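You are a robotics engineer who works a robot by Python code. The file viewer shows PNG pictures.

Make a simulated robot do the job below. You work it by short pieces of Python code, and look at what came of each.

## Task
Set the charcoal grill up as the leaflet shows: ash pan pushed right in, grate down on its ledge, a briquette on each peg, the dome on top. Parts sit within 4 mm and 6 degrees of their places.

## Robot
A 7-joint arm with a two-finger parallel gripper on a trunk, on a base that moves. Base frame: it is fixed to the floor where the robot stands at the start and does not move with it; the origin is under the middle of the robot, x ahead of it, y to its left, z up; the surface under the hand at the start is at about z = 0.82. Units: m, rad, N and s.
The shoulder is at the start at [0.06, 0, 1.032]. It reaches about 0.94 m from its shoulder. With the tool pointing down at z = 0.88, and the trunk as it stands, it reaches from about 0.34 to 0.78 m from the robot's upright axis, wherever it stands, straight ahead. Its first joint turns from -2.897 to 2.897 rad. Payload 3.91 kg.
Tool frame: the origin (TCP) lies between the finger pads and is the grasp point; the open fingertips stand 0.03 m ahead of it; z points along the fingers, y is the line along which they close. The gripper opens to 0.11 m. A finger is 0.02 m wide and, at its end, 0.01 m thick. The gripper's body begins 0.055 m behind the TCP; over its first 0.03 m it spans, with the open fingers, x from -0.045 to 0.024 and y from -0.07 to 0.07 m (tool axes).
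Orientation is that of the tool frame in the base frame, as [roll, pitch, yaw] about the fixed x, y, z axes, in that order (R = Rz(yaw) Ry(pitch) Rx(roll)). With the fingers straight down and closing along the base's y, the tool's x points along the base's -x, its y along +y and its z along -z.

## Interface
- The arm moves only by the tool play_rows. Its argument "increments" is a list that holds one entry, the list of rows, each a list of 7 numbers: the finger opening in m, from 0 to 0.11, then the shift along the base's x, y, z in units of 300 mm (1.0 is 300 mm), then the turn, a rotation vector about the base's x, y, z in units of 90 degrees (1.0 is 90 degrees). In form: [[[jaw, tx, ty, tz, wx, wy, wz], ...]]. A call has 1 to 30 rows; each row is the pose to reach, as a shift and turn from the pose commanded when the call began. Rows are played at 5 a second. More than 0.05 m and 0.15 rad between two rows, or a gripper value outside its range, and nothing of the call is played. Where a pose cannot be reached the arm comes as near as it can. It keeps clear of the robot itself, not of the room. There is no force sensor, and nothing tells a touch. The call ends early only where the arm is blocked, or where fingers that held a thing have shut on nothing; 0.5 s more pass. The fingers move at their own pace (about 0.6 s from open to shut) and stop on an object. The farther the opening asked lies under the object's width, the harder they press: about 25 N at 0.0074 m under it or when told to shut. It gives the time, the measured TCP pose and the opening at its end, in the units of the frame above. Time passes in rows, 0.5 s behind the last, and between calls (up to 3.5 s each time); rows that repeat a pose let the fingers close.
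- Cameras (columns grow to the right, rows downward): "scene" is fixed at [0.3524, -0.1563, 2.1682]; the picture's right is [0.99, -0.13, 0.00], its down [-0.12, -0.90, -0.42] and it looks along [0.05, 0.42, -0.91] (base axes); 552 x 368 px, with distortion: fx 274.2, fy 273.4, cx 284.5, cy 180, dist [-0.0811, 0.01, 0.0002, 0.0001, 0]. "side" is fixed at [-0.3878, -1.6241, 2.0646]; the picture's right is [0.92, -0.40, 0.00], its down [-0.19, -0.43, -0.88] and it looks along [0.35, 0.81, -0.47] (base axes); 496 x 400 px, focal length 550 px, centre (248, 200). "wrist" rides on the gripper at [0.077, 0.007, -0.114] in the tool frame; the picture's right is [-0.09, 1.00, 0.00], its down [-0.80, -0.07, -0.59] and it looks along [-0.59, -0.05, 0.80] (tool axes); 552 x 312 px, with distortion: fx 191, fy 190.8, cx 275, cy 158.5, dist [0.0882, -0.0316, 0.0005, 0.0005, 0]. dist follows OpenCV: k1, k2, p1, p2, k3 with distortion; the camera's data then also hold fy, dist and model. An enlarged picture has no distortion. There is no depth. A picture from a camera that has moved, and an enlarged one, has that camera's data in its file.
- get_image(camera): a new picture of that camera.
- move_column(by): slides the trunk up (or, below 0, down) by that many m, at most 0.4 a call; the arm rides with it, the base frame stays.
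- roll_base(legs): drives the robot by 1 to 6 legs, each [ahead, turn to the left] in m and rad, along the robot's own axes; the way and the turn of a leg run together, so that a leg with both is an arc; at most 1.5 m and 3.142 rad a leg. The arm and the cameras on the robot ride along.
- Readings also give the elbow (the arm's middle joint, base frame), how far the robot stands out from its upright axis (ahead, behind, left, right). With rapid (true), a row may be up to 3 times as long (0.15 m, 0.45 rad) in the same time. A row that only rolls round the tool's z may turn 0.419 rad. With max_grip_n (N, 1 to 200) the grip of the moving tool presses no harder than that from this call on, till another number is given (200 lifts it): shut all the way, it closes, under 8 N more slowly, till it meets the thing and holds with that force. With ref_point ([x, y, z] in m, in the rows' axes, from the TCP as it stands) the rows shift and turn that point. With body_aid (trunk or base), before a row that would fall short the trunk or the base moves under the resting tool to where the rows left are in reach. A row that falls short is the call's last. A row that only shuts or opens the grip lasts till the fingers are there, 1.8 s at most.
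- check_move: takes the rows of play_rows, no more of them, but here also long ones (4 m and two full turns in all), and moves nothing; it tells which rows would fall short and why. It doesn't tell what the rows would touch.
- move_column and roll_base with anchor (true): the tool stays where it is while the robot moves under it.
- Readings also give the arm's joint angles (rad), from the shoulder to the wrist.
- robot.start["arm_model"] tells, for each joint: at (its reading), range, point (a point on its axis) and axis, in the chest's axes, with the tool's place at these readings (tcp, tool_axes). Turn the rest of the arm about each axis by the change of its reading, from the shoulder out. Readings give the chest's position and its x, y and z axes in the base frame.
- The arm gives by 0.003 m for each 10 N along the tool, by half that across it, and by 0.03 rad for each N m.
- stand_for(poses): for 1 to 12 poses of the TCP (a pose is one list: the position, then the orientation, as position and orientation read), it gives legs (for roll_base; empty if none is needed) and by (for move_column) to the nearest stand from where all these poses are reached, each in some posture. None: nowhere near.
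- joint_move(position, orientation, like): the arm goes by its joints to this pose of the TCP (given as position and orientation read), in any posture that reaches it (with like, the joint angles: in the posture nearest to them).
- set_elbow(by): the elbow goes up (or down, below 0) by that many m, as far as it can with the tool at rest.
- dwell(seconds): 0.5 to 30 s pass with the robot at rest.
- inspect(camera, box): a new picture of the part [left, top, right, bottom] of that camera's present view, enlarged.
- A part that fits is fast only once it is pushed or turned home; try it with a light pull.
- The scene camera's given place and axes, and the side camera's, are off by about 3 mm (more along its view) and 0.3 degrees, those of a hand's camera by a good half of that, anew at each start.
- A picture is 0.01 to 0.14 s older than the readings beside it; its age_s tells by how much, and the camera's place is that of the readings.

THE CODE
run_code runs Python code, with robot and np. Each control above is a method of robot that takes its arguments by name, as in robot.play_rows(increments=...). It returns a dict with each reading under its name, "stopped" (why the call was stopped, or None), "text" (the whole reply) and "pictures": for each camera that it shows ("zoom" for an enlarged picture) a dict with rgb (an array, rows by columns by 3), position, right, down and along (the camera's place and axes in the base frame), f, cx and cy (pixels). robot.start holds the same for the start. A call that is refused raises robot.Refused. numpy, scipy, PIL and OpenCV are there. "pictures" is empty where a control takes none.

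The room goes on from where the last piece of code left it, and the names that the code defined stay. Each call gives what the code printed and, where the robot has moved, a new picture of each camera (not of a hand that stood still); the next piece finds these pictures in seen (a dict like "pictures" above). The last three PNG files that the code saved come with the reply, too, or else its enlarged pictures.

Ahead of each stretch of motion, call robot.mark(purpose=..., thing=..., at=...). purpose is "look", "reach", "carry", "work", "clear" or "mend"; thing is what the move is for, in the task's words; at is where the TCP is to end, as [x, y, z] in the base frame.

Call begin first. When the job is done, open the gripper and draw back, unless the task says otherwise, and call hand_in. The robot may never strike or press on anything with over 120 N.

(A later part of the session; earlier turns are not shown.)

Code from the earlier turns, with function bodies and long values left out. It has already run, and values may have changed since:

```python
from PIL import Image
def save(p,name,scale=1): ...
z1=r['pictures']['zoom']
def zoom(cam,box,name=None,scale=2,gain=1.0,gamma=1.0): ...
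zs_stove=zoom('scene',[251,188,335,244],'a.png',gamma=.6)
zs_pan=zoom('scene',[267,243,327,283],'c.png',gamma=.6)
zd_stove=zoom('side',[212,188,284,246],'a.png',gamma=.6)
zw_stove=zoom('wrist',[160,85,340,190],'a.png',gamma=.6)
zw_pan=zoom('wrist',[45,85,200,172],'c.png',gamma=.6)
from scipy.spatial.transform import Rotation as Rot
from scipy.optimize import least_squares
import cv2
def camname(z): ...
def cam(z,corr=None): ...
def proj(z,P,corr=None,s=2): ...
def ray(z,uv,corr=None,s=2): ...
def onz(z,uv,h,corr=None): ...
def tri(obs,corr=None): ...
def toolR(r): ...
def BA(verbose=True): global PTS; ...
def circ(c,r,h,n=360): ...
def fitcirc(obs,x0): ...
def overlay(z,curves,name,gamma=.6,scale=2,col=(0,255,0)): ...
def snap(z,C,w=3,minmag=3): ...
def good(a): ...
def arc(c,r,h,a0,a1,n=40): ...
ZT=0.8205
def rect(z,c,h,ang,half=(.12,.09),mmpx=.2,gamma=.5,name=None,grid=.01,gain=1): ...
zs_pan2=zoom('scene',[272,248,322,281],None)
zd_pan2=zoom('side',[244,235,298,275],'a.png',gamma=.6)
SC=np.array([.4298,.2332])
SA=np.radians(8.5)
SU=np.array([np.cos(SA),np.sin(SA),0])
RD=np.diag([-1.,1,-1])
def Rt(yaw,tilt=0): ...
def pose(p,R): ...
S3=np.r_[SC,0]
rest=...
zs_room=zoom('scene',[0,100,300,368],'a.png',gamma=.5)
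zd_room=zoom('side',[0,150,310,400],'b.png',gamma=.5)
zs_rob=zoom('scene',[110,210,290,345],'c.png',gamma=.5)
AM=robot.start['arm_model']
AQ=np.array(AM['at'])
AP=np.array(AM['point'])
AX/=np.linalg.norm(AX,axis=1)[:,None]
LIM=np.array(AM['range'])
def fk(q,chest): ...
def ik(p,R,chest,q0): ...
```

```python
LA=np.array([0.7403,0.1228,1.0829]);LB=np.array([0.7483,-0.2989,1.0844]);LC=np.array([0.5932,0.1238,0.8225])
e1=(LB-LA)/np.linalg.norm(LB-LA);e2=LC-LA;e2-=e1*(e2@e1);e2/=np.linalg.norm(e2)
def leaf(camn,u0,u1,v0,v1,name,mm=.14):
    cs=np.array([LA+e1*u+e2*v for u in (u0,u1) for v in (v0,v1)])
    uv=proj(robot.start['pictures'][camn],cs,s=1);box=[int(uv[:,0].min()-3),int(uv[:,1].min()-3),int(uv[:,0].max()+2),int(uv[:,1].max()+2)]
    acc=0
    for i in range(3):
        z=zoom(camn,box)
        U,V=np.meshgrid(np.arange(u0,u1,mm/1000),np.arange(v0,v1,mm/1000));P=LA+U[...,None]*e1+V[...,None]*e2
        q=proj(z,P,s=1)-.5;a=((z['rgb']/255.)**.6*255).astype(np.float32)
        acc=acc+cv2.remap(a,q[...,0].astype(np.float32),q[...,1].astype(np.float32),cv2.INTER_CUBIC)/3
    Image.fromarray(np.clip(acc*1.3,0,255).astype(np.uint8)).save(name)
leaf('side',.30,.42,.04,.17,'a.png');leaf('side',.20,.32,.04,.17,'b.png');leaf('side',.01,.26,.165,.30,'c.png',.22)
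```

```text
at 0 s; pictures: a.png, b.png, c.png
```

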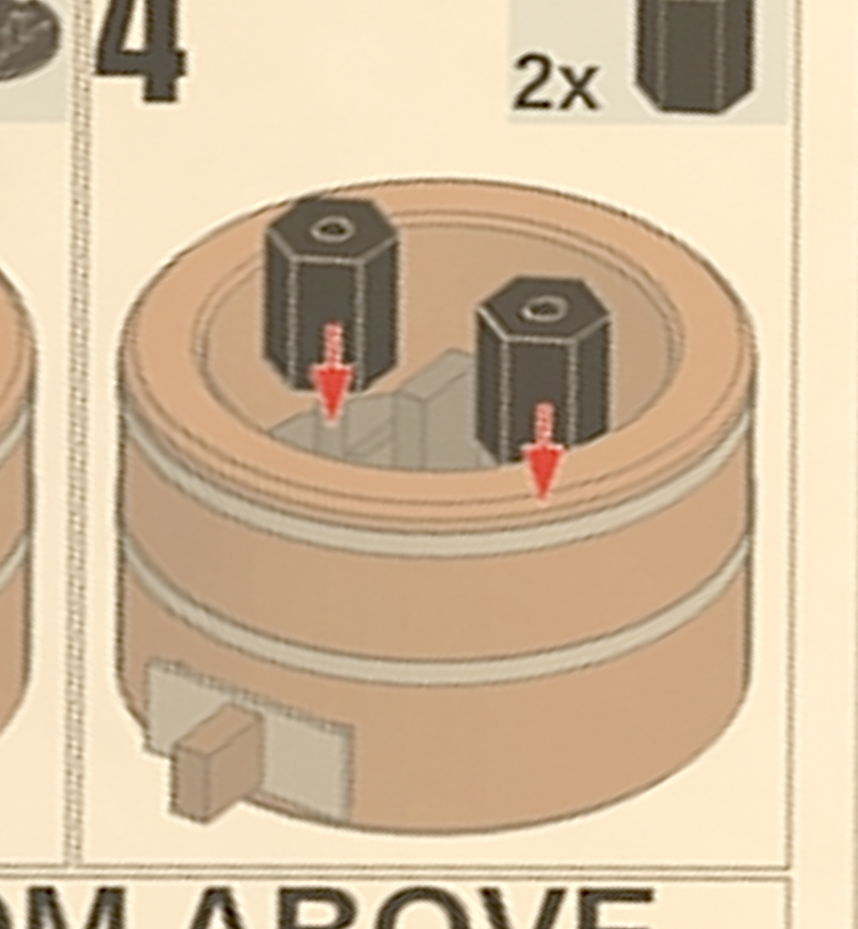

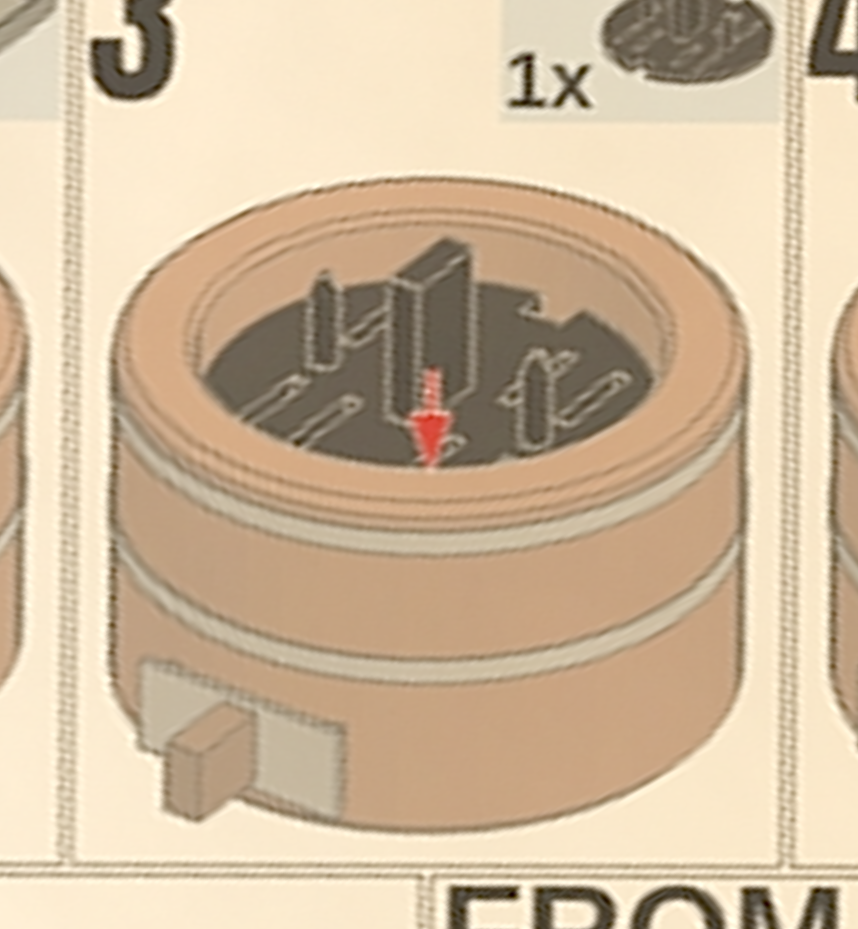

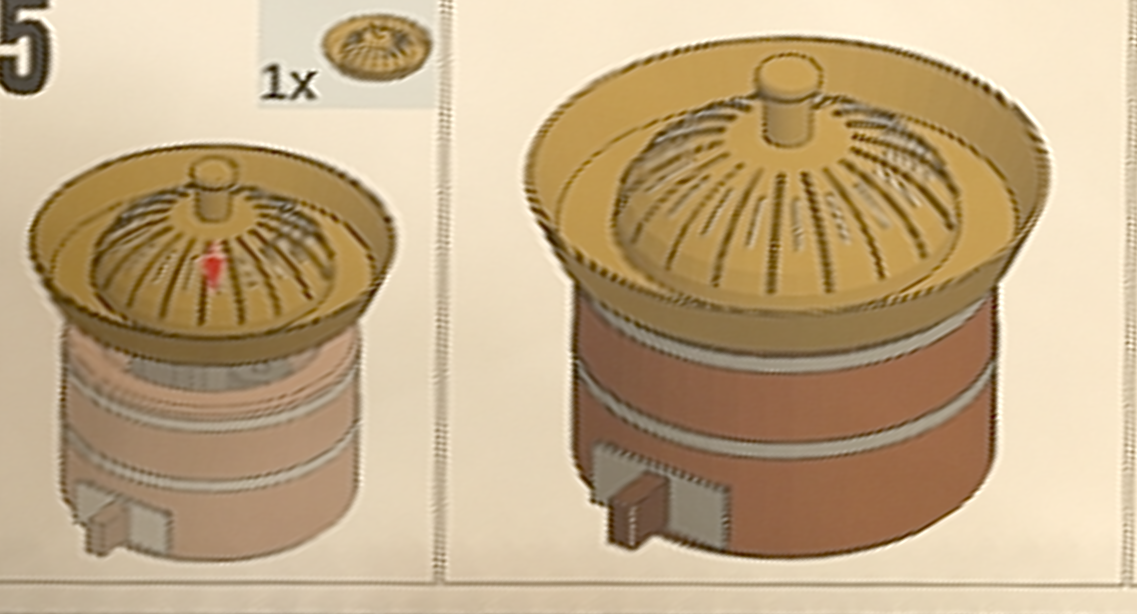

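```python
def box(x0,x1,y0,y1,z0,z1):
    a=[[x0,y0],[x1,y0],[x1,y1],[x0,y1],[x0,y0]]
    return [np.array([p+[z] for p in a]) for z in (z0,z1)]+[np.array([p+[z0],p+[z1]]) for p in a[:4]]
def Rz(d): return Rot.from_euler('z',d,degrees=True).as_matrix()
def xf(curves,p,R): return [c@R.T+p for c in curves]
print(tri([(zs_pan,(868,225)),(zd_pan2,(783,170))]),tri([(zs_pan,(920,497)),(zd_pan2,(930,324))]))
print('handle top centre',tri([(zs_pan,(234,456)),(zd_pan2,(146,428)),]))
PANM=box(0,.153,-.033,.033,0,.026)+box(-.003,0,-.04,.04,0,.034)+box(-.034,-.003,-.006,.006,.004,.028)
PP=np.array([.3674,.0068,ZT]);PR=Rz(1.0)
cur=xf(PANM,PP,PR)
overlay(zs_pan2,cur,'a.png');overlay(zd_pan2,cur,'b.png');overlay(zw_pan,cur,'c.png');
```

```text
(array([0.519 , 0.0427, 0.8477]), [np.float64(0.14864991454575494), np.float64(0.1486499145457008)]) (array([ 0.5199, -0.0256,  0.8482]), [np.float64(0.3299910583945124), np.float64(0.329991058394446)])
handle top centre (array([0.348 , 0.0064, 0.8484]), [np.float64(0.025098275752743822), np.float64(0.025098275752802237)])
at 0 s; pictures: a.png, b.png, c.png
```

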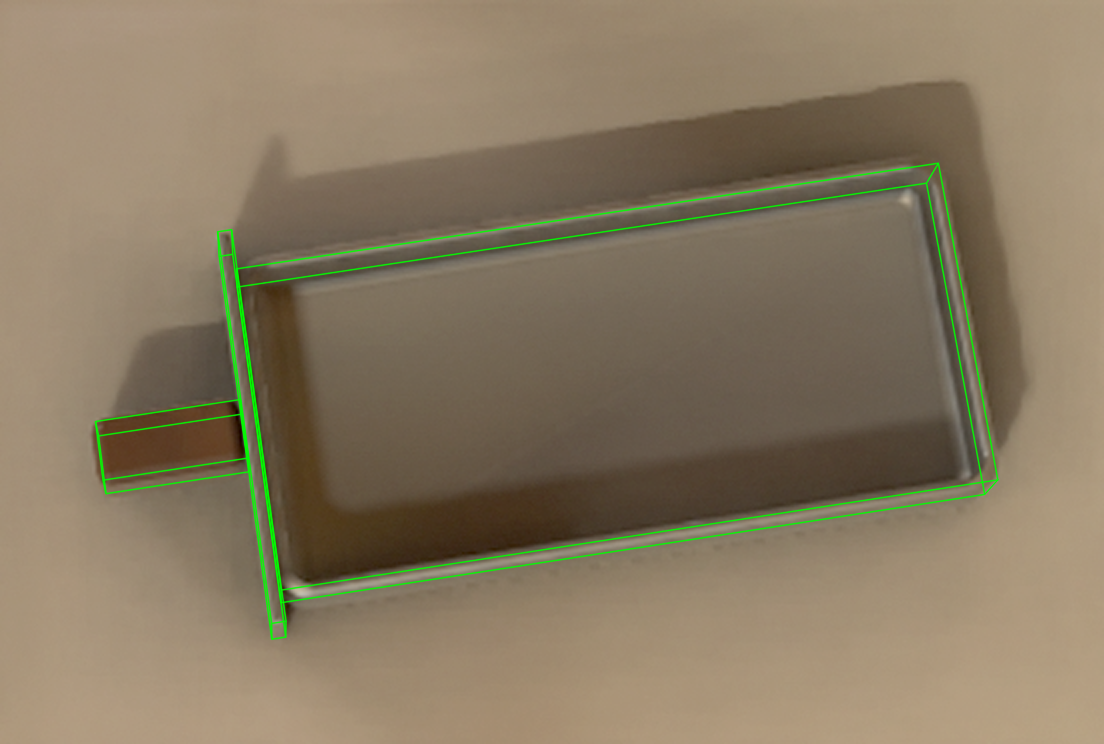

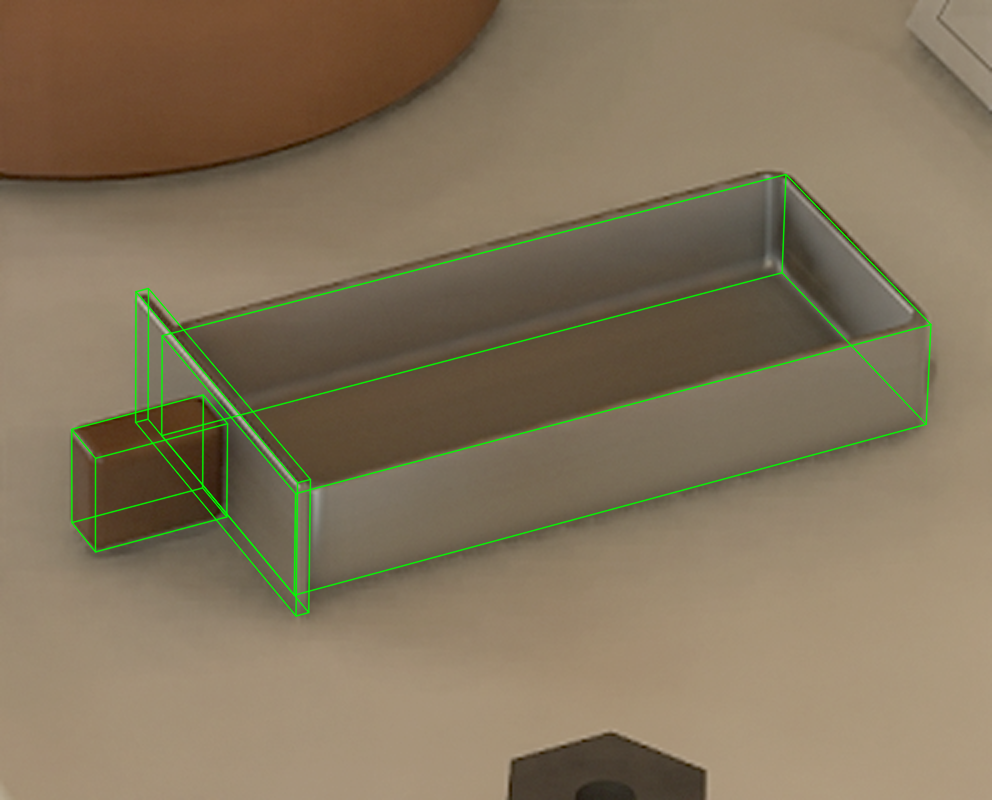

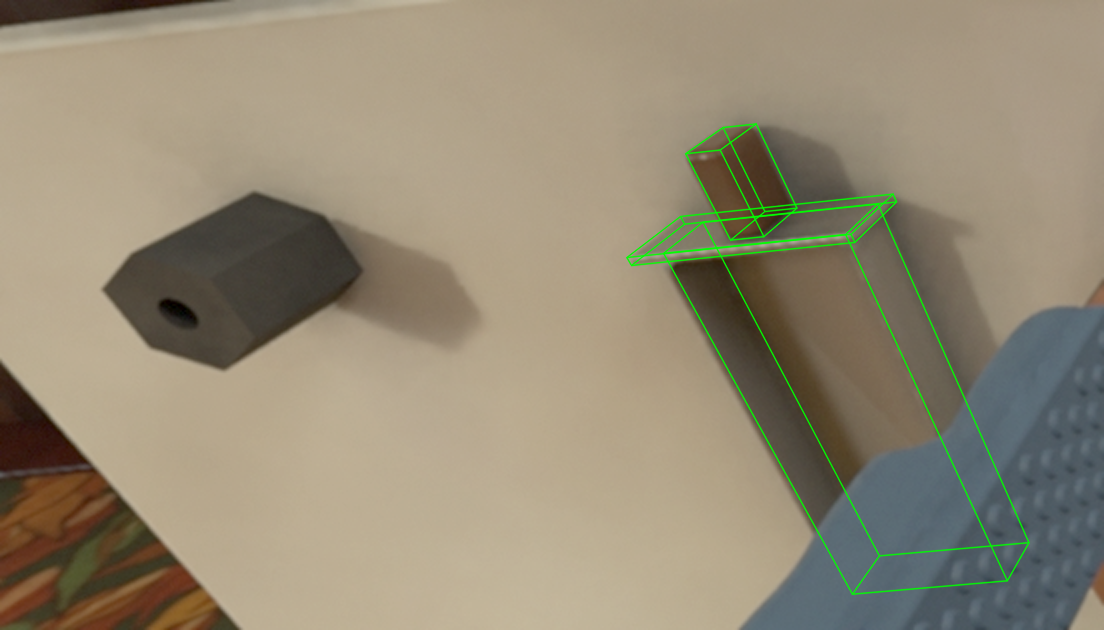

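```python
PANM=box(0,.1525,-.034,.034,0,.0265)+box(-.003,0,-.0395,.0395,0,.0335)+box(-.0345,-.003,-.006,.006,.0045,.028)
def ik0(p,R,chest):
    az=np.arctan2(p[1]-chest[1],p[0]-chest[0]-.06);q0=np.array([-az,.3,0,1.8,0,.8,az])
    def res(q):
        a,b,_=fk(q,chest);return np.r_[(a-p)*1,Rot.from_matrix(b@R.T).as_rotvec()*.3,q[2]*.05,(q-q0)*.0005]
    s=least_squares(res,q0,bounds=(LIM[:,0]+.02,LIM[:,1]-.02));return s.x,np.linalg.norm(s.fun[:6])
for bx,cz in [(-.2,.88),(-.25,.88),(-.25,.92),(-.3,.92),(-.3,.96)]:
    print(bx,cz)
    for p,R in [([.338,.006,.856],Rt(1,27)),([.15,.03,.88],Rt(4,27)),(S3-.295*SU+[0,0,.87],Rt(8.5,27)),(S3-.133*SU+[0,0,.87],Rt(8.5,27))]:
        q,e=ik0(np.array(p),R,np.array([bx,0,cz]));print('   ',np.round(q,2),round(e,4))
for bx,cz in [(.06,.9),(.06,1.03)]:
    print(bx,cz)
    for p,R in [([.381,.502,.875],Rt(56)),([.364,-.18,.875],Rt(0)),([.706,.255,.875],Rt(60)),([.43,.233,.93],Rt(8.5)),([.634,.517,.925],Rt(45,0)),([.634,.517,.925],Rt(45,15)),([.6,.48,1.08],Rt(45,15))]:
        q,e=ik0(np.array(p),R,np.array([bx,0,cz]));print('   ',np.round(q,2),round(e,4))
```

```text
-0.2 0.88
    [-0.01  0.17  0.    2.14  0.01  0.36 -0.01] 0.0
    [-0.12 -0.34  0.    2.55 -0.05  0.49  0.09] 0.0152
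    [-0.76 -0.17  0.    2.48 -0.57  0.5   1.07] 0.0
    [-0.52  0.18 -0.    2.08 -0.38  0.47  0.68] 0.0
-0.25 0.88
    [-0.01  0.28  0.    1.98  0.01  0.4  -0.01] 0.0
    [-0.1  -0.21  0.    2.48 -0.03  0.4   0.05] 0.0
    [-0.64 -0.07  0.    2.38 -0.51  0.46  0.91] 0.0
    [-0.47  0.28 -0.    1.94 -0.31  0.49  0.56] 0.0
-0.25 0.92
    [-0.01  0.35  0.    2.03  0.01  0.3  -0.02] 0.0
    [-0.1  -0.12  0.    2.55 -0.05  0.25  0.07] 0.0014
    [-0.64  0.01  0.    2.44 -0.7   0.34  1.12] 0.0
    [-0.47  0.34 -0.    1.98 -0.38  0.39  0.64] 0.0
-0.3 0.92
    [-0.01  0.45  0.    1.85  0.01  0.36 -0.02] 0.0
    [-0.08  0.    0.    2.42 -0.02  0.25  0.03] 0.0
    [-0.55  0.11 -0.    2.32 -0.6   0.32  0.93] 0.0
    [-0.42  0.44 -0.    1.83 -0.29  0.44  0.51] 0.0
-0.3 0.96
    [-0.01  0.52  0.    1.88  0.01  0.27 -0.02] 0.0
    [-0.08  0.1  -0.    2.46 -0.04  0.11  0.05] 0.0
    [-0.55  0.2  -0.    2.36 -0.91  0.23  1.26] 0.0
    [-0.42  0.5  -0.    1.86 -0.37  0.35  0.59] 0.0
0.06 0.9
    [-1.09  0.57  0.    1.46 -0.    1.11  0.11] 0.0
    [ 0.64 -0.06  0.    2.35 -0.    0.85 -0.63] 0.0
    [-0.41  0.78  0.    1.09 -0.    1.28 -0.64] 0.0
    [-0.64  0.07  0.    2.02 -0.    1.05  0.5 ] 0.0
    [-0.79  1.16 -0.    0.21 -0.    1.72  0.  ] 0.0258
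    [-0.79  0.92  0.    0.7  -0.    1.26  0.  ] 0.0
    [-0.79  0.85  0.    0.38 -0.    1.66  0.  ] 0.0
0.06 1.03
    [-1.09  0.73  0.    1.58 -0.    0.83  0.11] 0.0
    [ 0.64  0.26 -0.    2.49 -0.    0.4  -0.63] 0.0
    [-0.41  0.91  0.    1.22 -0.    1.01 -0.64] 0.0
    [-0.64  0.28  0.    2.19 -0.    0.67  0.5 ] 0.0
    [-0.79  1.33  0.    0.21 -0.    1.59  0.  ] 0.0018
    [-0.79  0.97  0.    0.96 -0.    0.95  0.  ] 0.0
    [-0.79  0.7   0.    1.03 -0.    1.15  0.  ] 0.0
at 0 s; pictures: none, as the robot has not moved
```

```python
robot.mark(purpose='reach',thing='ash pan',at=[.339,.006,.855])
r=robot.move_column(by=-.13);print(r['text'])
r=robot.roll_base(legs=[[-.28,0]]);print(r['text'])
LAST=r
```

```text
clock: 2.2
position: [0.2628, 0.3162, 1.0561]
orientation: [-3.14, 0.001, -3.141]
gripper_width: 0.1099
joint angles: [-1.009, -0.033, -0.009, 1.773, 0.0, 1.401, 1.0]
elbow: [0.0758, 0.0217, 1.2811]
trunk travel left (down, up): [-0.347, 0.263]
robot x, y, heading: [0.002, -0.0021, 0.001]
stands out: [0.317, 0.25, 0.387, 0.258]
chest position: [-0.0005, 0.0008, 0.9023]
chest axes: [[1.0, 0.0, 0.0], [0.0, 1.0, -0.0001], [0.0, 0.0001, 1.0]]
clock: 4.3
position: [-0.0071, 0.3164, 1.0559]
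orientation: [-3.14, 0.001, 3.141]
gripper_width: 0.1099
joint angles: [-1.009, -0.033, -0.009, 1.775, 0.0, 1.4, 1.0]
elbow: [-0.1947, 0.022, 1.282]
trunk travel left (down, up): [-0.347, 0.263]
robot x, y, heading: [-0.2737, -0.0026, -0.004]
stands out: [0.317, 0.25, 0.387, 0.258]
chest position: [-0.2714, -0.0007, 0.9033]
chest axes: [[1.0, -0.0021, 0.0002], [0.0021, 1.0, -0.0002], [-0.0002, 0.0002, 1.0]]
at 4 s; pictures: scene, wrist, side
```

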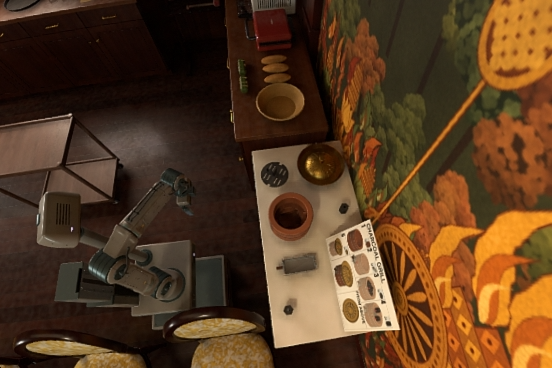

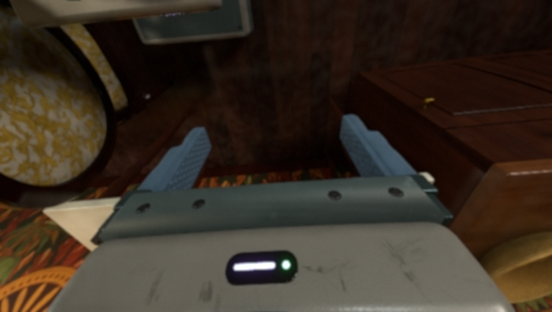

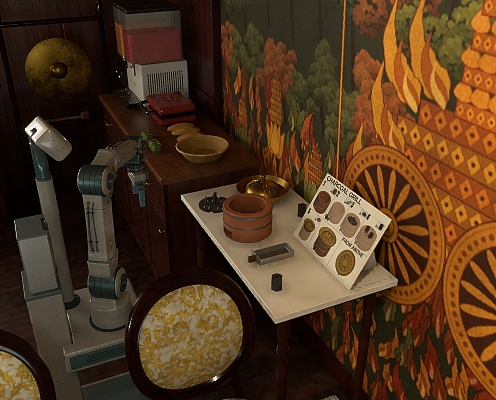

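```python
from scipy.interpolate import PchipInterpolator
from scipy.ndimage import gaussian_filter1d
CMD={'p':np.array(LAST['position']),'R':toolR(LAST),'j':.11}
def plan(wps,v=.04,w=.12,blend=.02,minrows=2):
    ps=[CMD['p']]+[np.array(a[0],float) for a in wps];Rs=[CMD['R']]+[a[1] for a in wps];js=[CMD['j']]+[a[2] for a in wps]
    X=np.array([np.r_[j,p-ps[0],Rot.from_matrix(R@Rs[0].T).as_rotvec()] for p,R,j in zip(ps,Rs,js)])
    def seg(X): d=np.diff(X,axis=0);return np.maximum(np.maximum(np.linalg.norm(d[:,1:4],axis=1),np.linalg.norm(d[:,4:],axis=1)*v/w),1e-7)
    s=np.r_[0,np.cumsum(seg(X))];N=800;ss=np.linspace(0,s[-1],N);D=np.stack([np.interp(ss,s,X[:,i]) for i in range(7)],1)
    if len(wps)>1 and blend>0:
        sg=min(blend/(s[-1]/N),N/5);E=np.vstack([2*D[0]-D[:0:-1],D,2*D[-1]-D[-2::-1]]);D=gaussian_filter1d(E,sg,axis=0)[N-1:2*N-1]
    s=np.r_[0,np.cumsum(seg(D))];L=s[-1]
    n=minrows
    while True:
        k=np.arange(n);wt=np.minimum(1,np.minimum((k+1)/2.5,(n-k)/3.5))
        if L*wt.max()/wt.sum()<=v*wt.max(): break
        n+=1
    t=np.cumsum(wt)/wt.sum()*L
    Y=np.stack([np.interp(t,s,D[:,i]) for i in range(7)],1);Y[-1]=X[-1];Y[:,0]=np.clip(Y[:,0],0,.11)
    Y[:,1:4]/=.3;Y[:,4:]/=np.pi/2
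    return Y
def show(r):
    print('stop',r['stopped'],'t',r['clock'],'pos',r['position'],'w',r['gripper_width'],'q',r['joint angles'],'elbow',r['elbow'],'chest',r['chest position'])
    print(' meas-cmd mm',np.round((np.array(r['position'])-CMD['p'])*1000,1),'deg',np.round(np.degrees(Rot.from_matrix(toolR(r)@CMD['R'].T).as_rotvec()),2))
def chk(wps,**k):
    Y=plan(wps,**k);print(len(Y),'rows:',robot.check_move(increments=[Y.tolist()])['text']);return Y
def go(wps,v=.04,w=.12,blend=.02,minrows=2,then=(),first=(),**kw):
    global LAST
    pre=[[j,0,0,0,0,0,0] for j in first]
    j0=CMD['j']
    if first: CMD['j']=first[-1]
    Y=plan(wps,v,w,blend,minrows).tolist();CMD['j']=j0
    rows=pre+Y+[[j]+Y[-1][1:] for j in then]
    r=robot.play_rows(increments=[rows],**kw);LAST=r
    CMD.update(p=np.array(wps[-1][0],float),R=wps[-1][1],j=rows[-1][0]);show(r)
    if r['stopped']: print(r['text'])
    return r
TILT=28
GR=Rt(1.0,TILT);GP=PP+PR@[-.029,0,.0343]
pre=GP-GR[:,2]*.045
W=[([.2,.05,.96],Rt(1,22),.06),(pre,GR,.045)]
Y=chk(W);print(GP,pre)
```

```text
15 rows: every row is in reach
[0.3384 0.0063 0.8548] [0.3173 0.0059 0.8945]
at 4 s; pictures: scene, wrist, side
```

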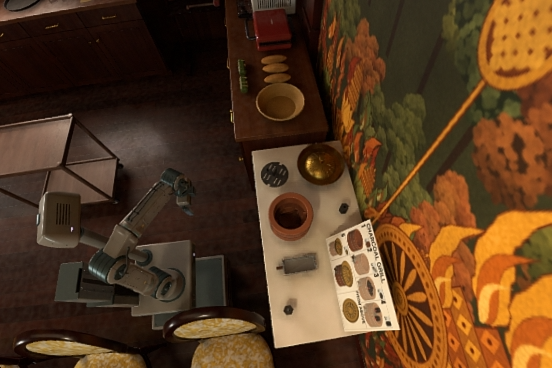

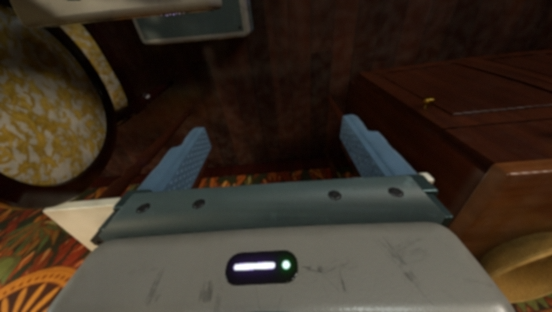

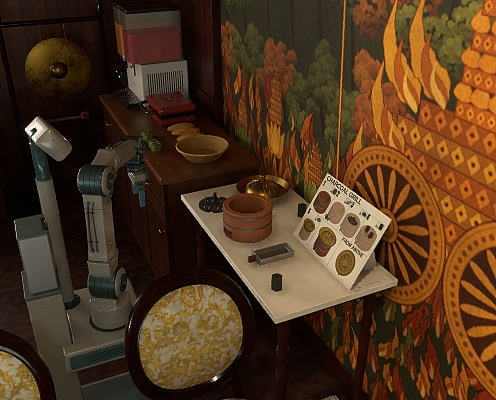

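```python
robot.mark(purpose='reach',thing='ash pan',at=GP.tolist())
r=go(W)
def projd(pic,P):
    p,R=cam(pic);q=(np.atleast_2d(P)-p)@R;x=q[:,:2]/q[:,2:]
    if 'dist' in pic:
        r2=(x**2).sum(1)[:,None];x=x*(1+pic['dist'][0]*r2+pic['dist'][1]*r2**2)
    return x*pic['f']+[pic['cx'],pic['cy']]
SIZE={'scene':(552,368),'side':(496,400),'wrist':(552,312)}
def look(camn,P,mag=6,n=1):
    pic=robot.start['pictures'][camn] if camn!='wrist' else robot.get_image(camera='wrist')['pictures']['wrist']
    u,v=projd(pic,P)[0];Wd,H=SIZE[camn];w,h=Wd/mag/2,H/mag/2
    u=np.clip(u,w,Wd-w);v=np.clip(v,h,H-h);b=[int(round(a)) for a in (u-w,v-h,u+w,v+h)]
    zs=[zoom(camn,b) for i in range(n)];z=dict(zs[0]);z['rgb']=np.mean([a['rgb'] for a in zs],0)
    return z
def fingers(r):
    w=r['gripper_width']/2
    return xf(box(-.01,.01,w,w+.01,.005,.03)+box(-.01,.01,-w-.01,-w,.005,.03),np.array(r['position']),toolR(r))
cur=xf(PANM,PP,PR)+fingers(r)
c=PP+[0,0,.03]
overlay(look('scene',c,8),cur,'a.png');overlay(look('side',c,8),cur,'b.png');zw_pre=look('wrist',c,2.5);overlay(zw_pre,cur,'c.png');
```

```text
stop None t 7.7 pos [0.3211, 0.0056, 0.892] w 0.0451 q [-0.428, 0.297, -0.489, 1.969, 0.354, 0.443, -0.312] elbow [-0.0742, 0.0446, 1.2545] chest [-0.2712, -0.0007, 0.903]
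 meas-cmd mm [ 3.8 -0.3 -2.5] deg [-0.08  0.15 -0.03]
at 8 s; pictures: scene, wrist, side, a.png, b.png, c.png
```

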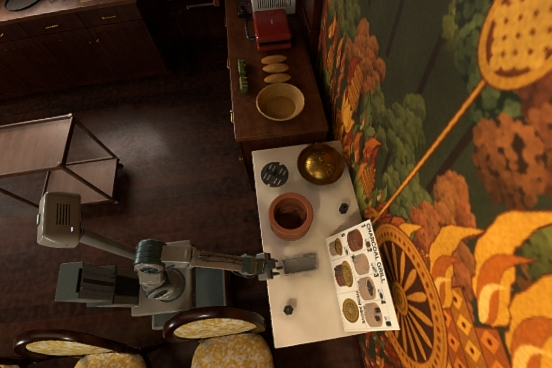

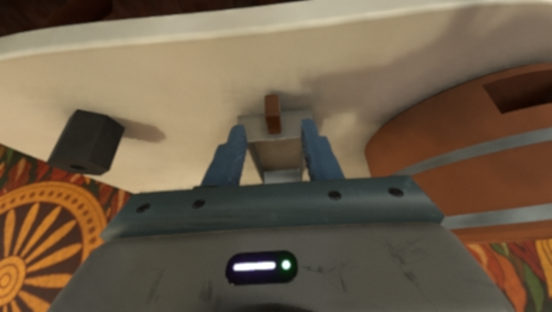

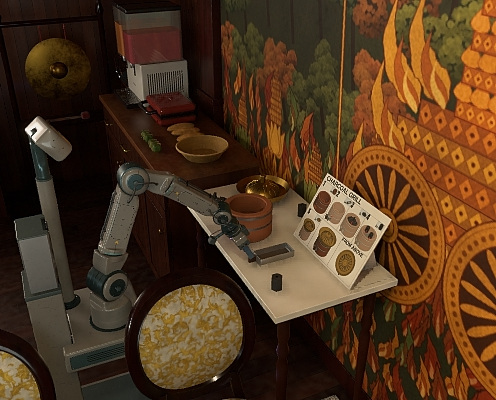

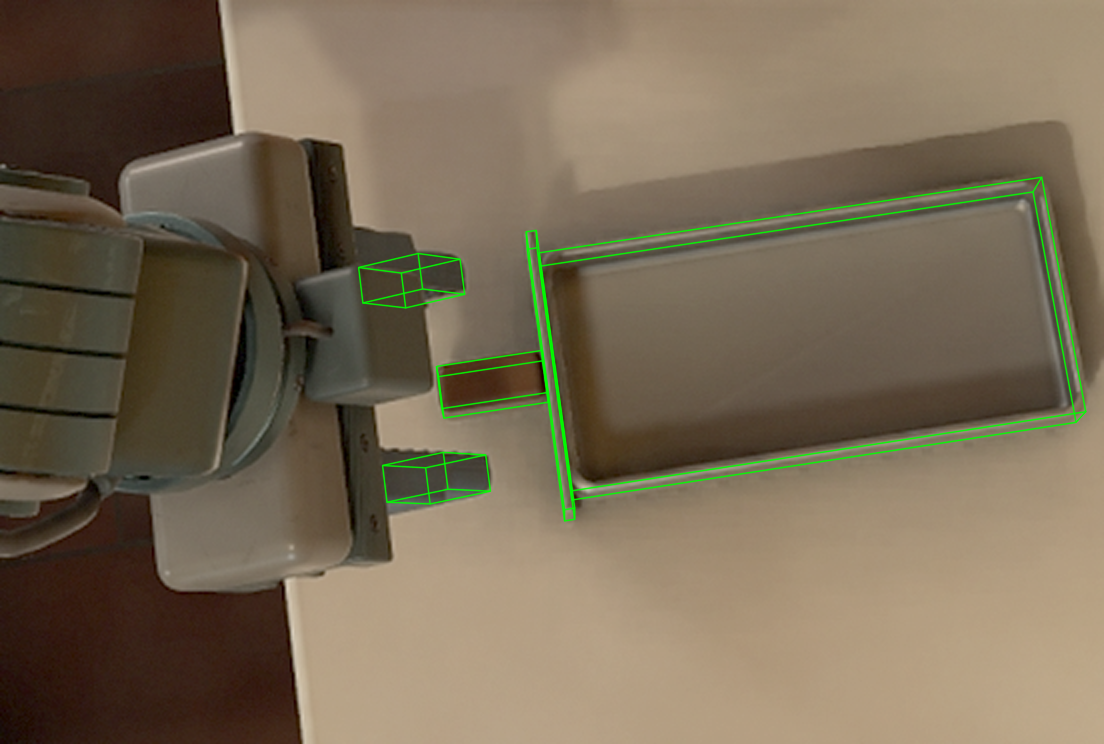

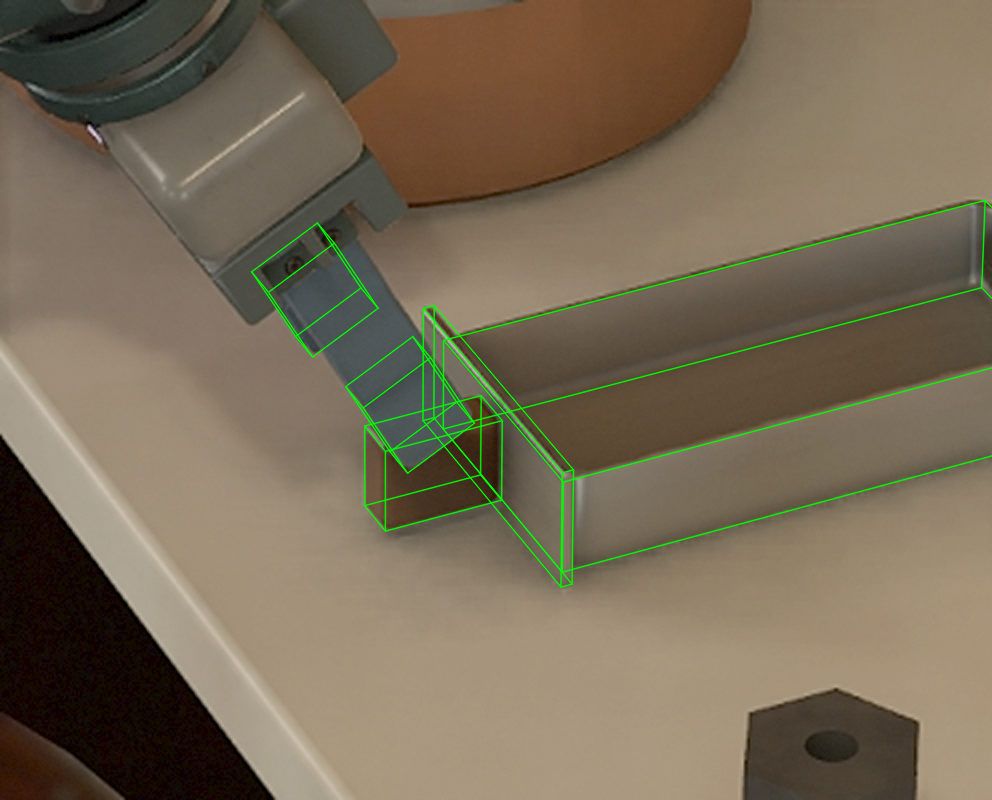

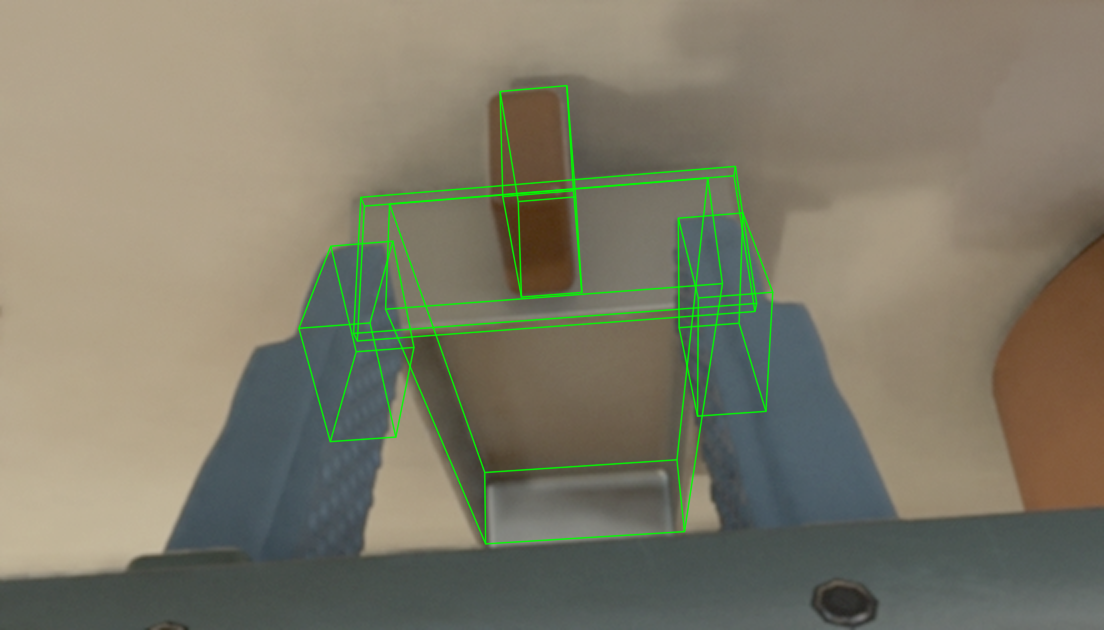

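```python
rr=robot.get_image(camera='wrist');print(rr.keys(),rr['text'])
zw_slot=look('wrist',[.333,.219,.847],4);overlay(zw_slot,[],None)
CMD['p']=np.array(LAST['position'])
robot.mark(purpose='reach',thing='ash pan',at=GP.tolist())
r=go([(GP+[-.0005,-.0007,.0003],GR,.04)],v=.025,then=[0,0])
cur=xf(PANM,PP,PR)+fingers(r)
c=PP+[0.03,0,.02]
overlay(look('scene',c,7),cur,'a.png');overlay(look('side',c,7),cur,'b.png');zw_g=look('wrist',PP+[0,0,.03],2.5);overlay(zw_g,cur,'c.png');
```

```text
dict_keys(['stopped', 'text', 'taken', 'pictures']) taken
stop None t 9.6 pos [0.3362, 0.0063, 0.8569] w 0.0137 q [-0.349, 0.375, -0.408, 1.96, 0.435, 0.375, -0.387] elbow [-0.0434, 0.0445, 1.2429] chest [-0.2712, -0.0007, 0.903]
 meas-cmd mm [-1.7  0.7  1.8] deg [0.02 0.21 0.19]
at 10 s; pictures: scene, wrist, side, a.png, b.png, c.png
```

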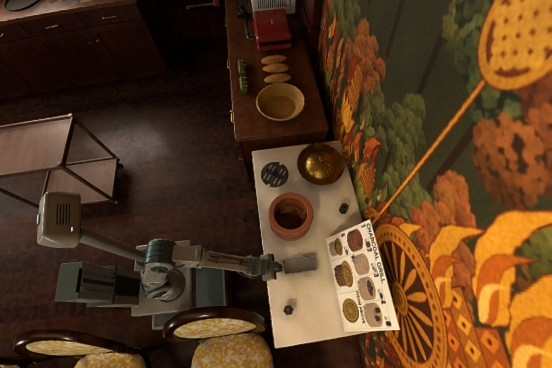

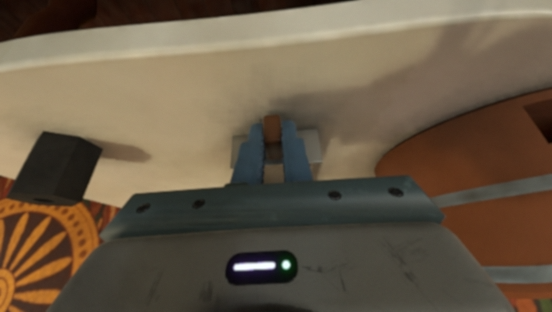

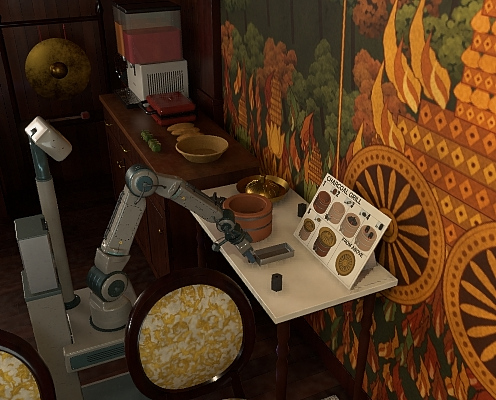

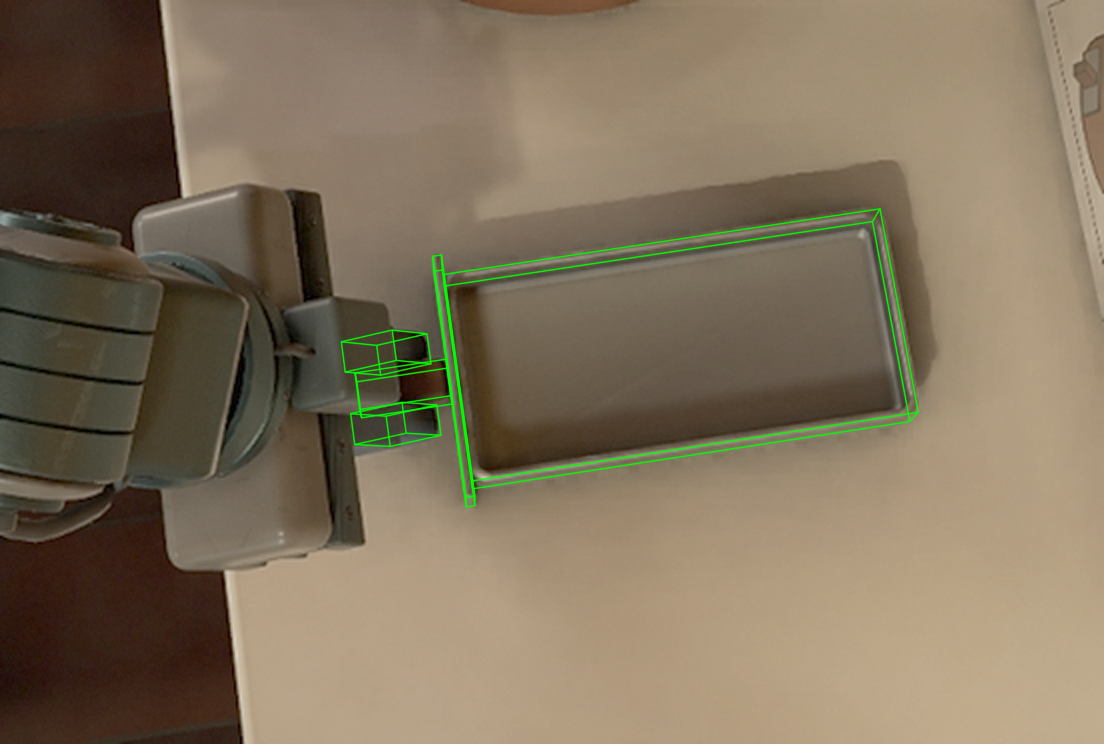

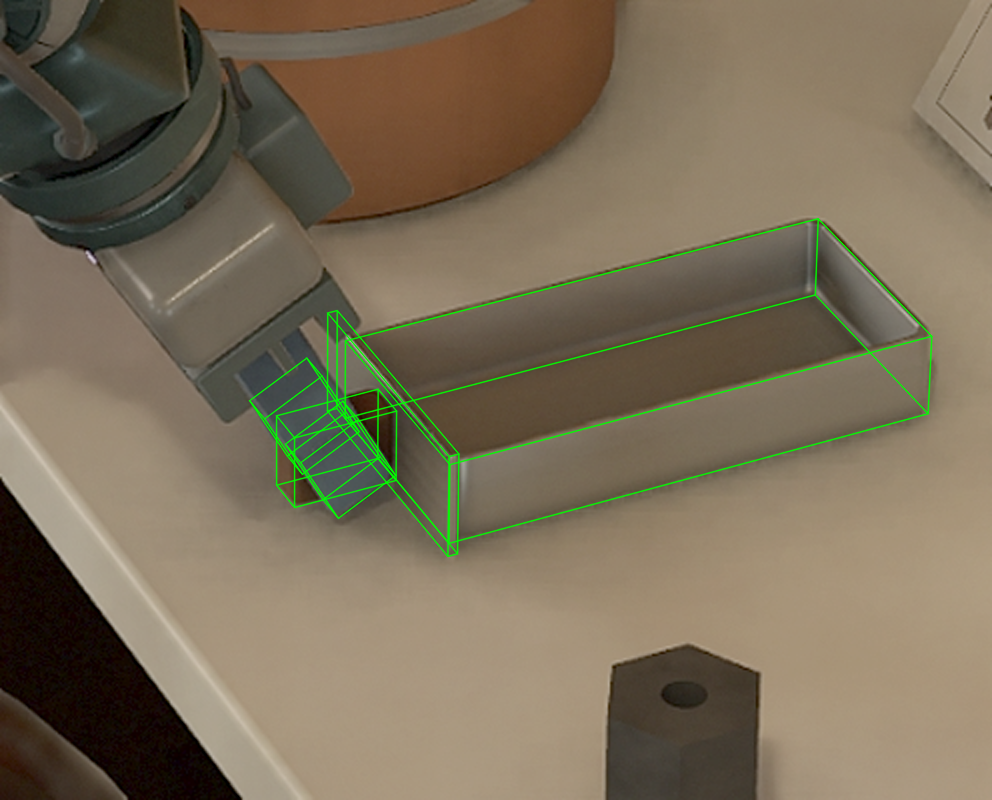

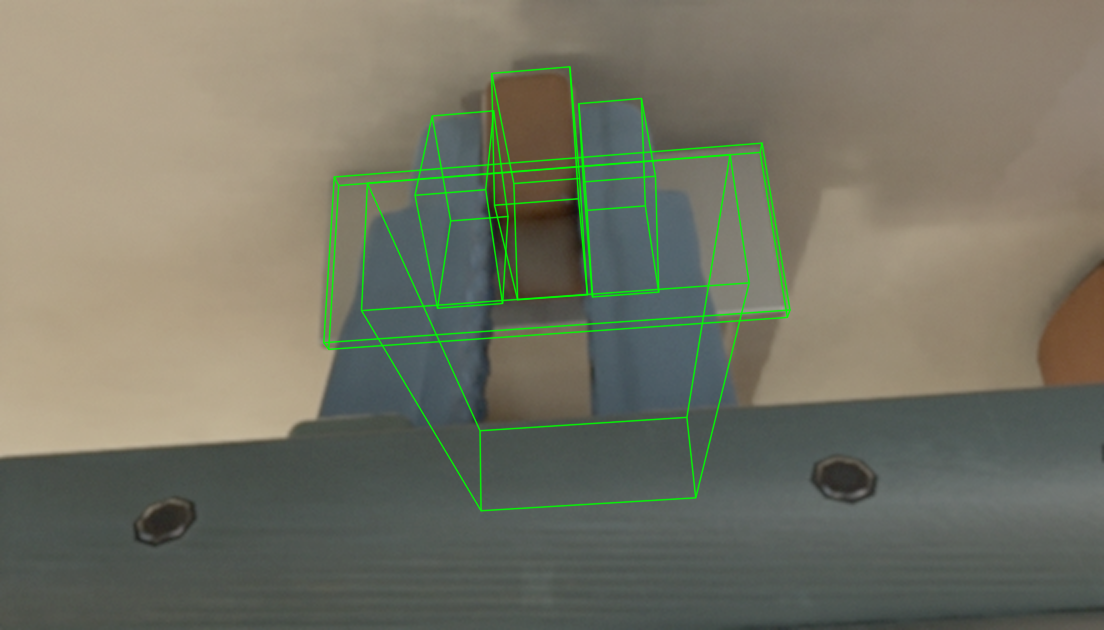

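```python
pm=np.array(LAST['position']);CMD['p']=pm.copy()
REL=PR.T@(pm-PP);RELR=PR.T@GR
def panpose(p,yaw,pitch=0):
    R=Rz(yaw)@Rot.from_euler('y',pitch,degrees=True).as_matrix();return np.array(p)+R@REL,R@RELR
PRE=S3-.266*SU+[0,0,.835]
W=[(*panpose([.364,.007,.845],1),0),(*panpose([.22,.06,.85],4),0),(*panpose([.162,.13,.842],7.5),0),(*panpose(PRE,8.5),0)]
Y=plan(W,v=.035,blend=.012);t=robot.check_move(increments=[Y.tolist()])['text'];print(len(Y),t)
mind=1
for y in Y:
    R=Rot.from_rotvec(y[4:]*np.pi/2).as_matrix();e=np.c_[np.full(20,.1525),np.linspace(-.034,.034,20),np.zeros(20)]@PR.T+PP
    e=(e-pm)@R.T+pm+y[1:4]*.3;mind=min(mind,np.linalg.norm(e[:,:2]-SC,axis=1).min())
print(mind,Y[:4,1:4]*.3)
if 'every row' in t and mind>.111:
    robot.mark(purpose='carry',thing='ash pan',at=W[-1][0].tolist())
    r=go(W,v=.035,blend=.012)
    cur=xf(PANM,PRE,Rz(8.5))
    c=PRE+SU*.09+[0,0,.02]
    zA=look('scene',c,7,2);zB=look('side',c,7,2);overlay(zA,cur,'a.png');overlay(zB,cur,'b.png');zC=look('wrist',c,2.5);overlay(zC,cur,'c.png');
```

```text
12 every row is in reach
0.11351410580217101 [[-0.0029  0.0005  0.0126]
 [-0.0226  0.0071  0.0249]
 [-0.0532  0.018   0.0262]
 [-0.0838  0.0289  0.0273]]
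stop None t 12.6 pos [0.1347, 0.1901, 0.8733] w 0.0137 q [-0.824, 0.0, -0.215, 2.384, -0.597, 0.372, 0.977] elbow [-0.1788, 0.0238, 1.281] chest [-0.2712, -0.0007, 0.903]
 meas-cmd mm [-1.2  0.8  1.9] deg [ 0.17  0.07 -0.12]
at 13 s; pictures: scene, wrist, side, a.png, b.png, c.png
```

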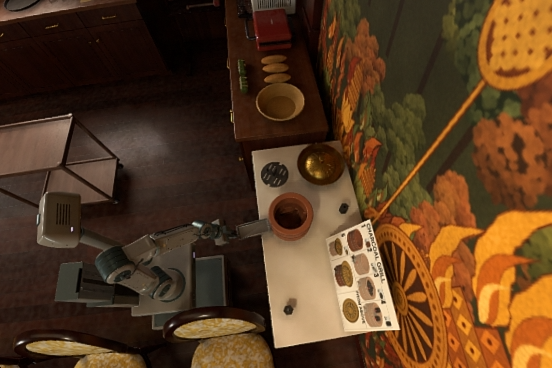

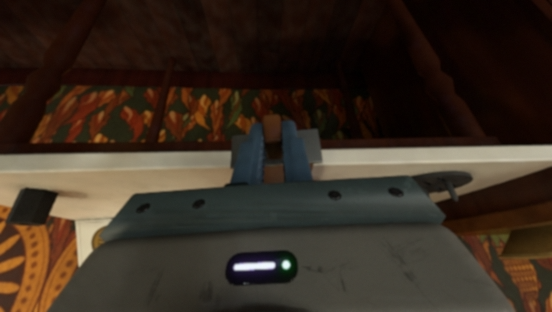

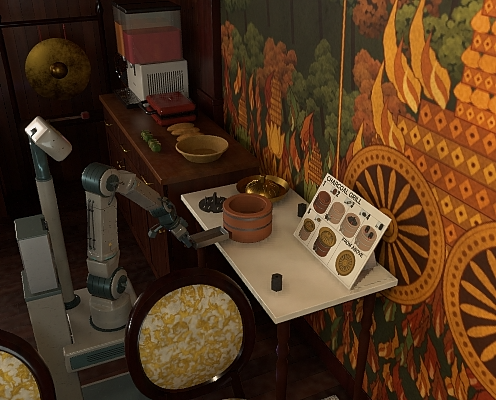

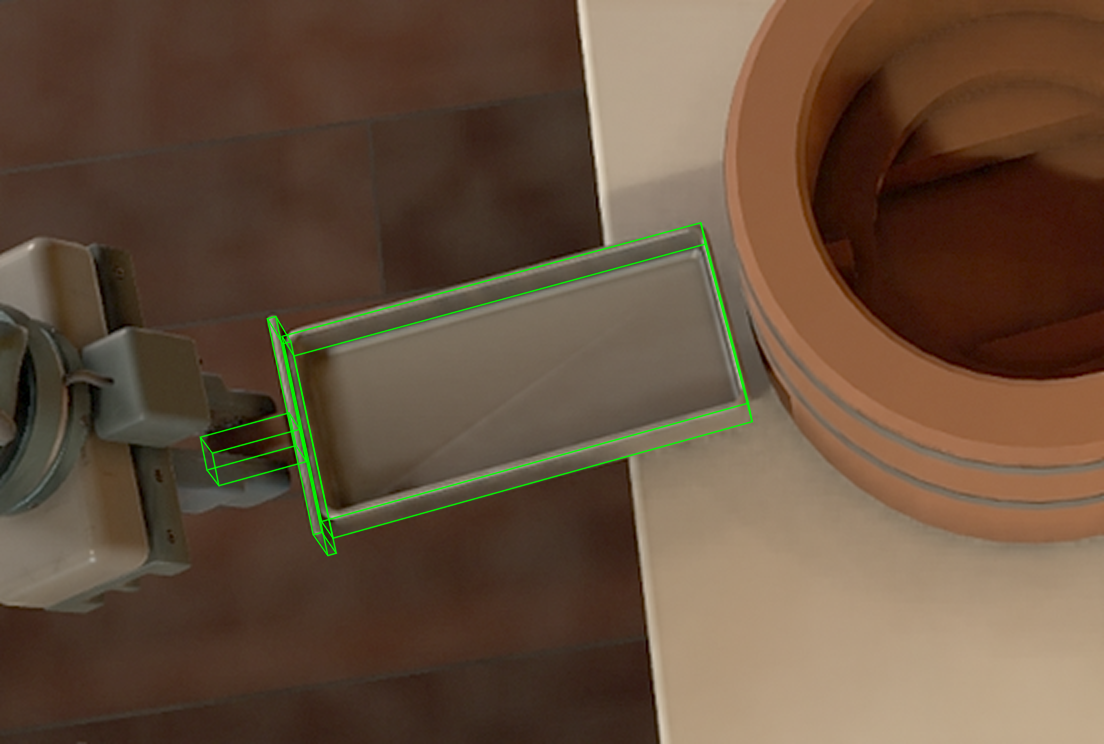

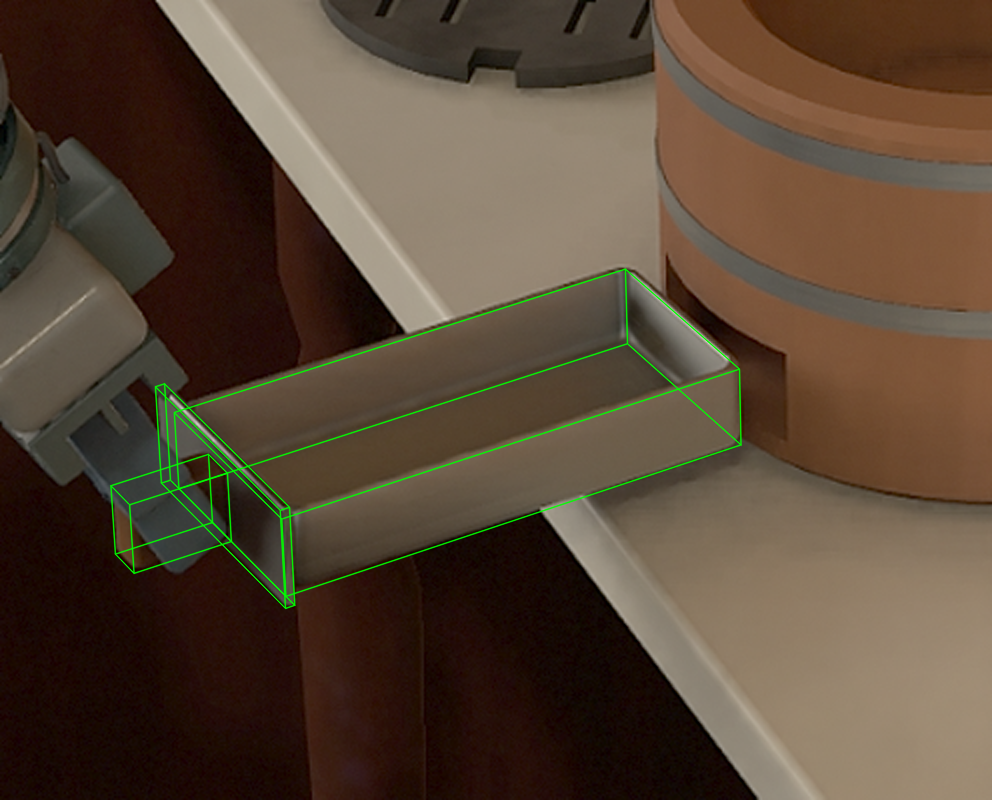

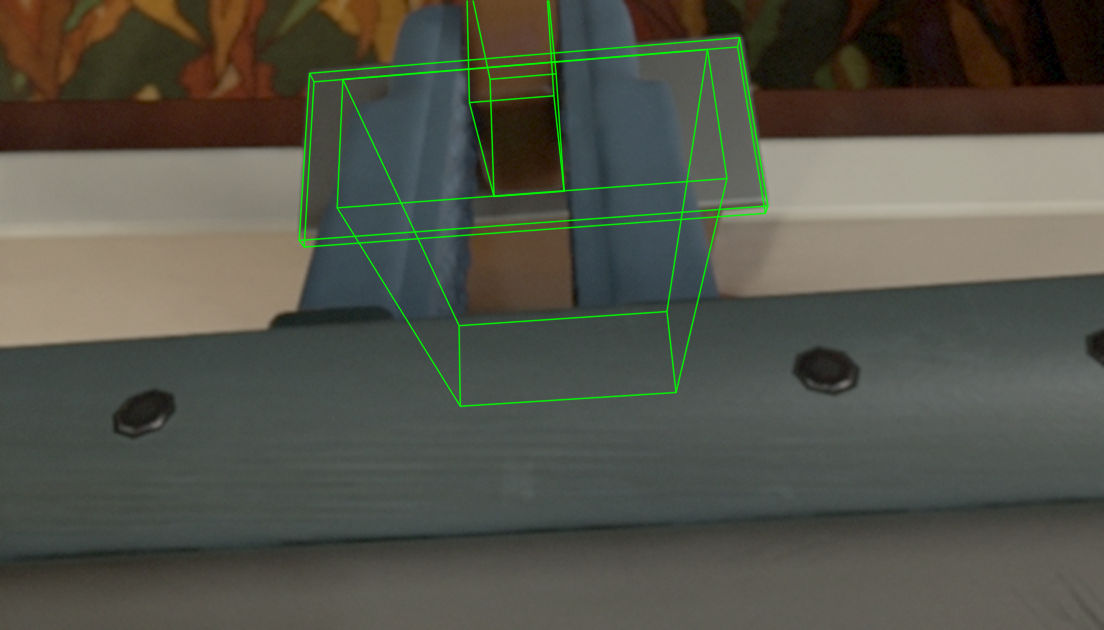

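```python
def slotm(w=.0355,z0=.832,z1=.862,R=.1045):
    y=np.linspace(-w,w,20);x=-np.sqrt(R*R-y*y)
    a=np.r_[np.c_[x,y,np.full(20,z0)],np.c_[x,y,np.full(20,z1)][::-1],[[x[0],y[0],z0]]]
    ch=[np.array([[-.05,s*w,z],[.05,s*w,z]]) for s in (-1,1) for z in (z0,z1)]
    return xf([a]+ch,S3,Rz(8.5))
c=S3-.11*SU+[0,0,.848]
zA2=look('scene',S3-.07*SU+[0,0,.848],10,4);zB2=look('side',c,14,4)
cur=xf(PANM,PRE,Rz(8.5))+slotm()
overlay(zA2,cur,'a.png',gamma=.45);overlay(zB2,cur[:-4],'b.png',gamma=.45);overlay(zw_slot,slotm()[:1],'c.png',gamma=.45);
```

```text
at 13 s; pictures: a.png, b.png, c.png
```

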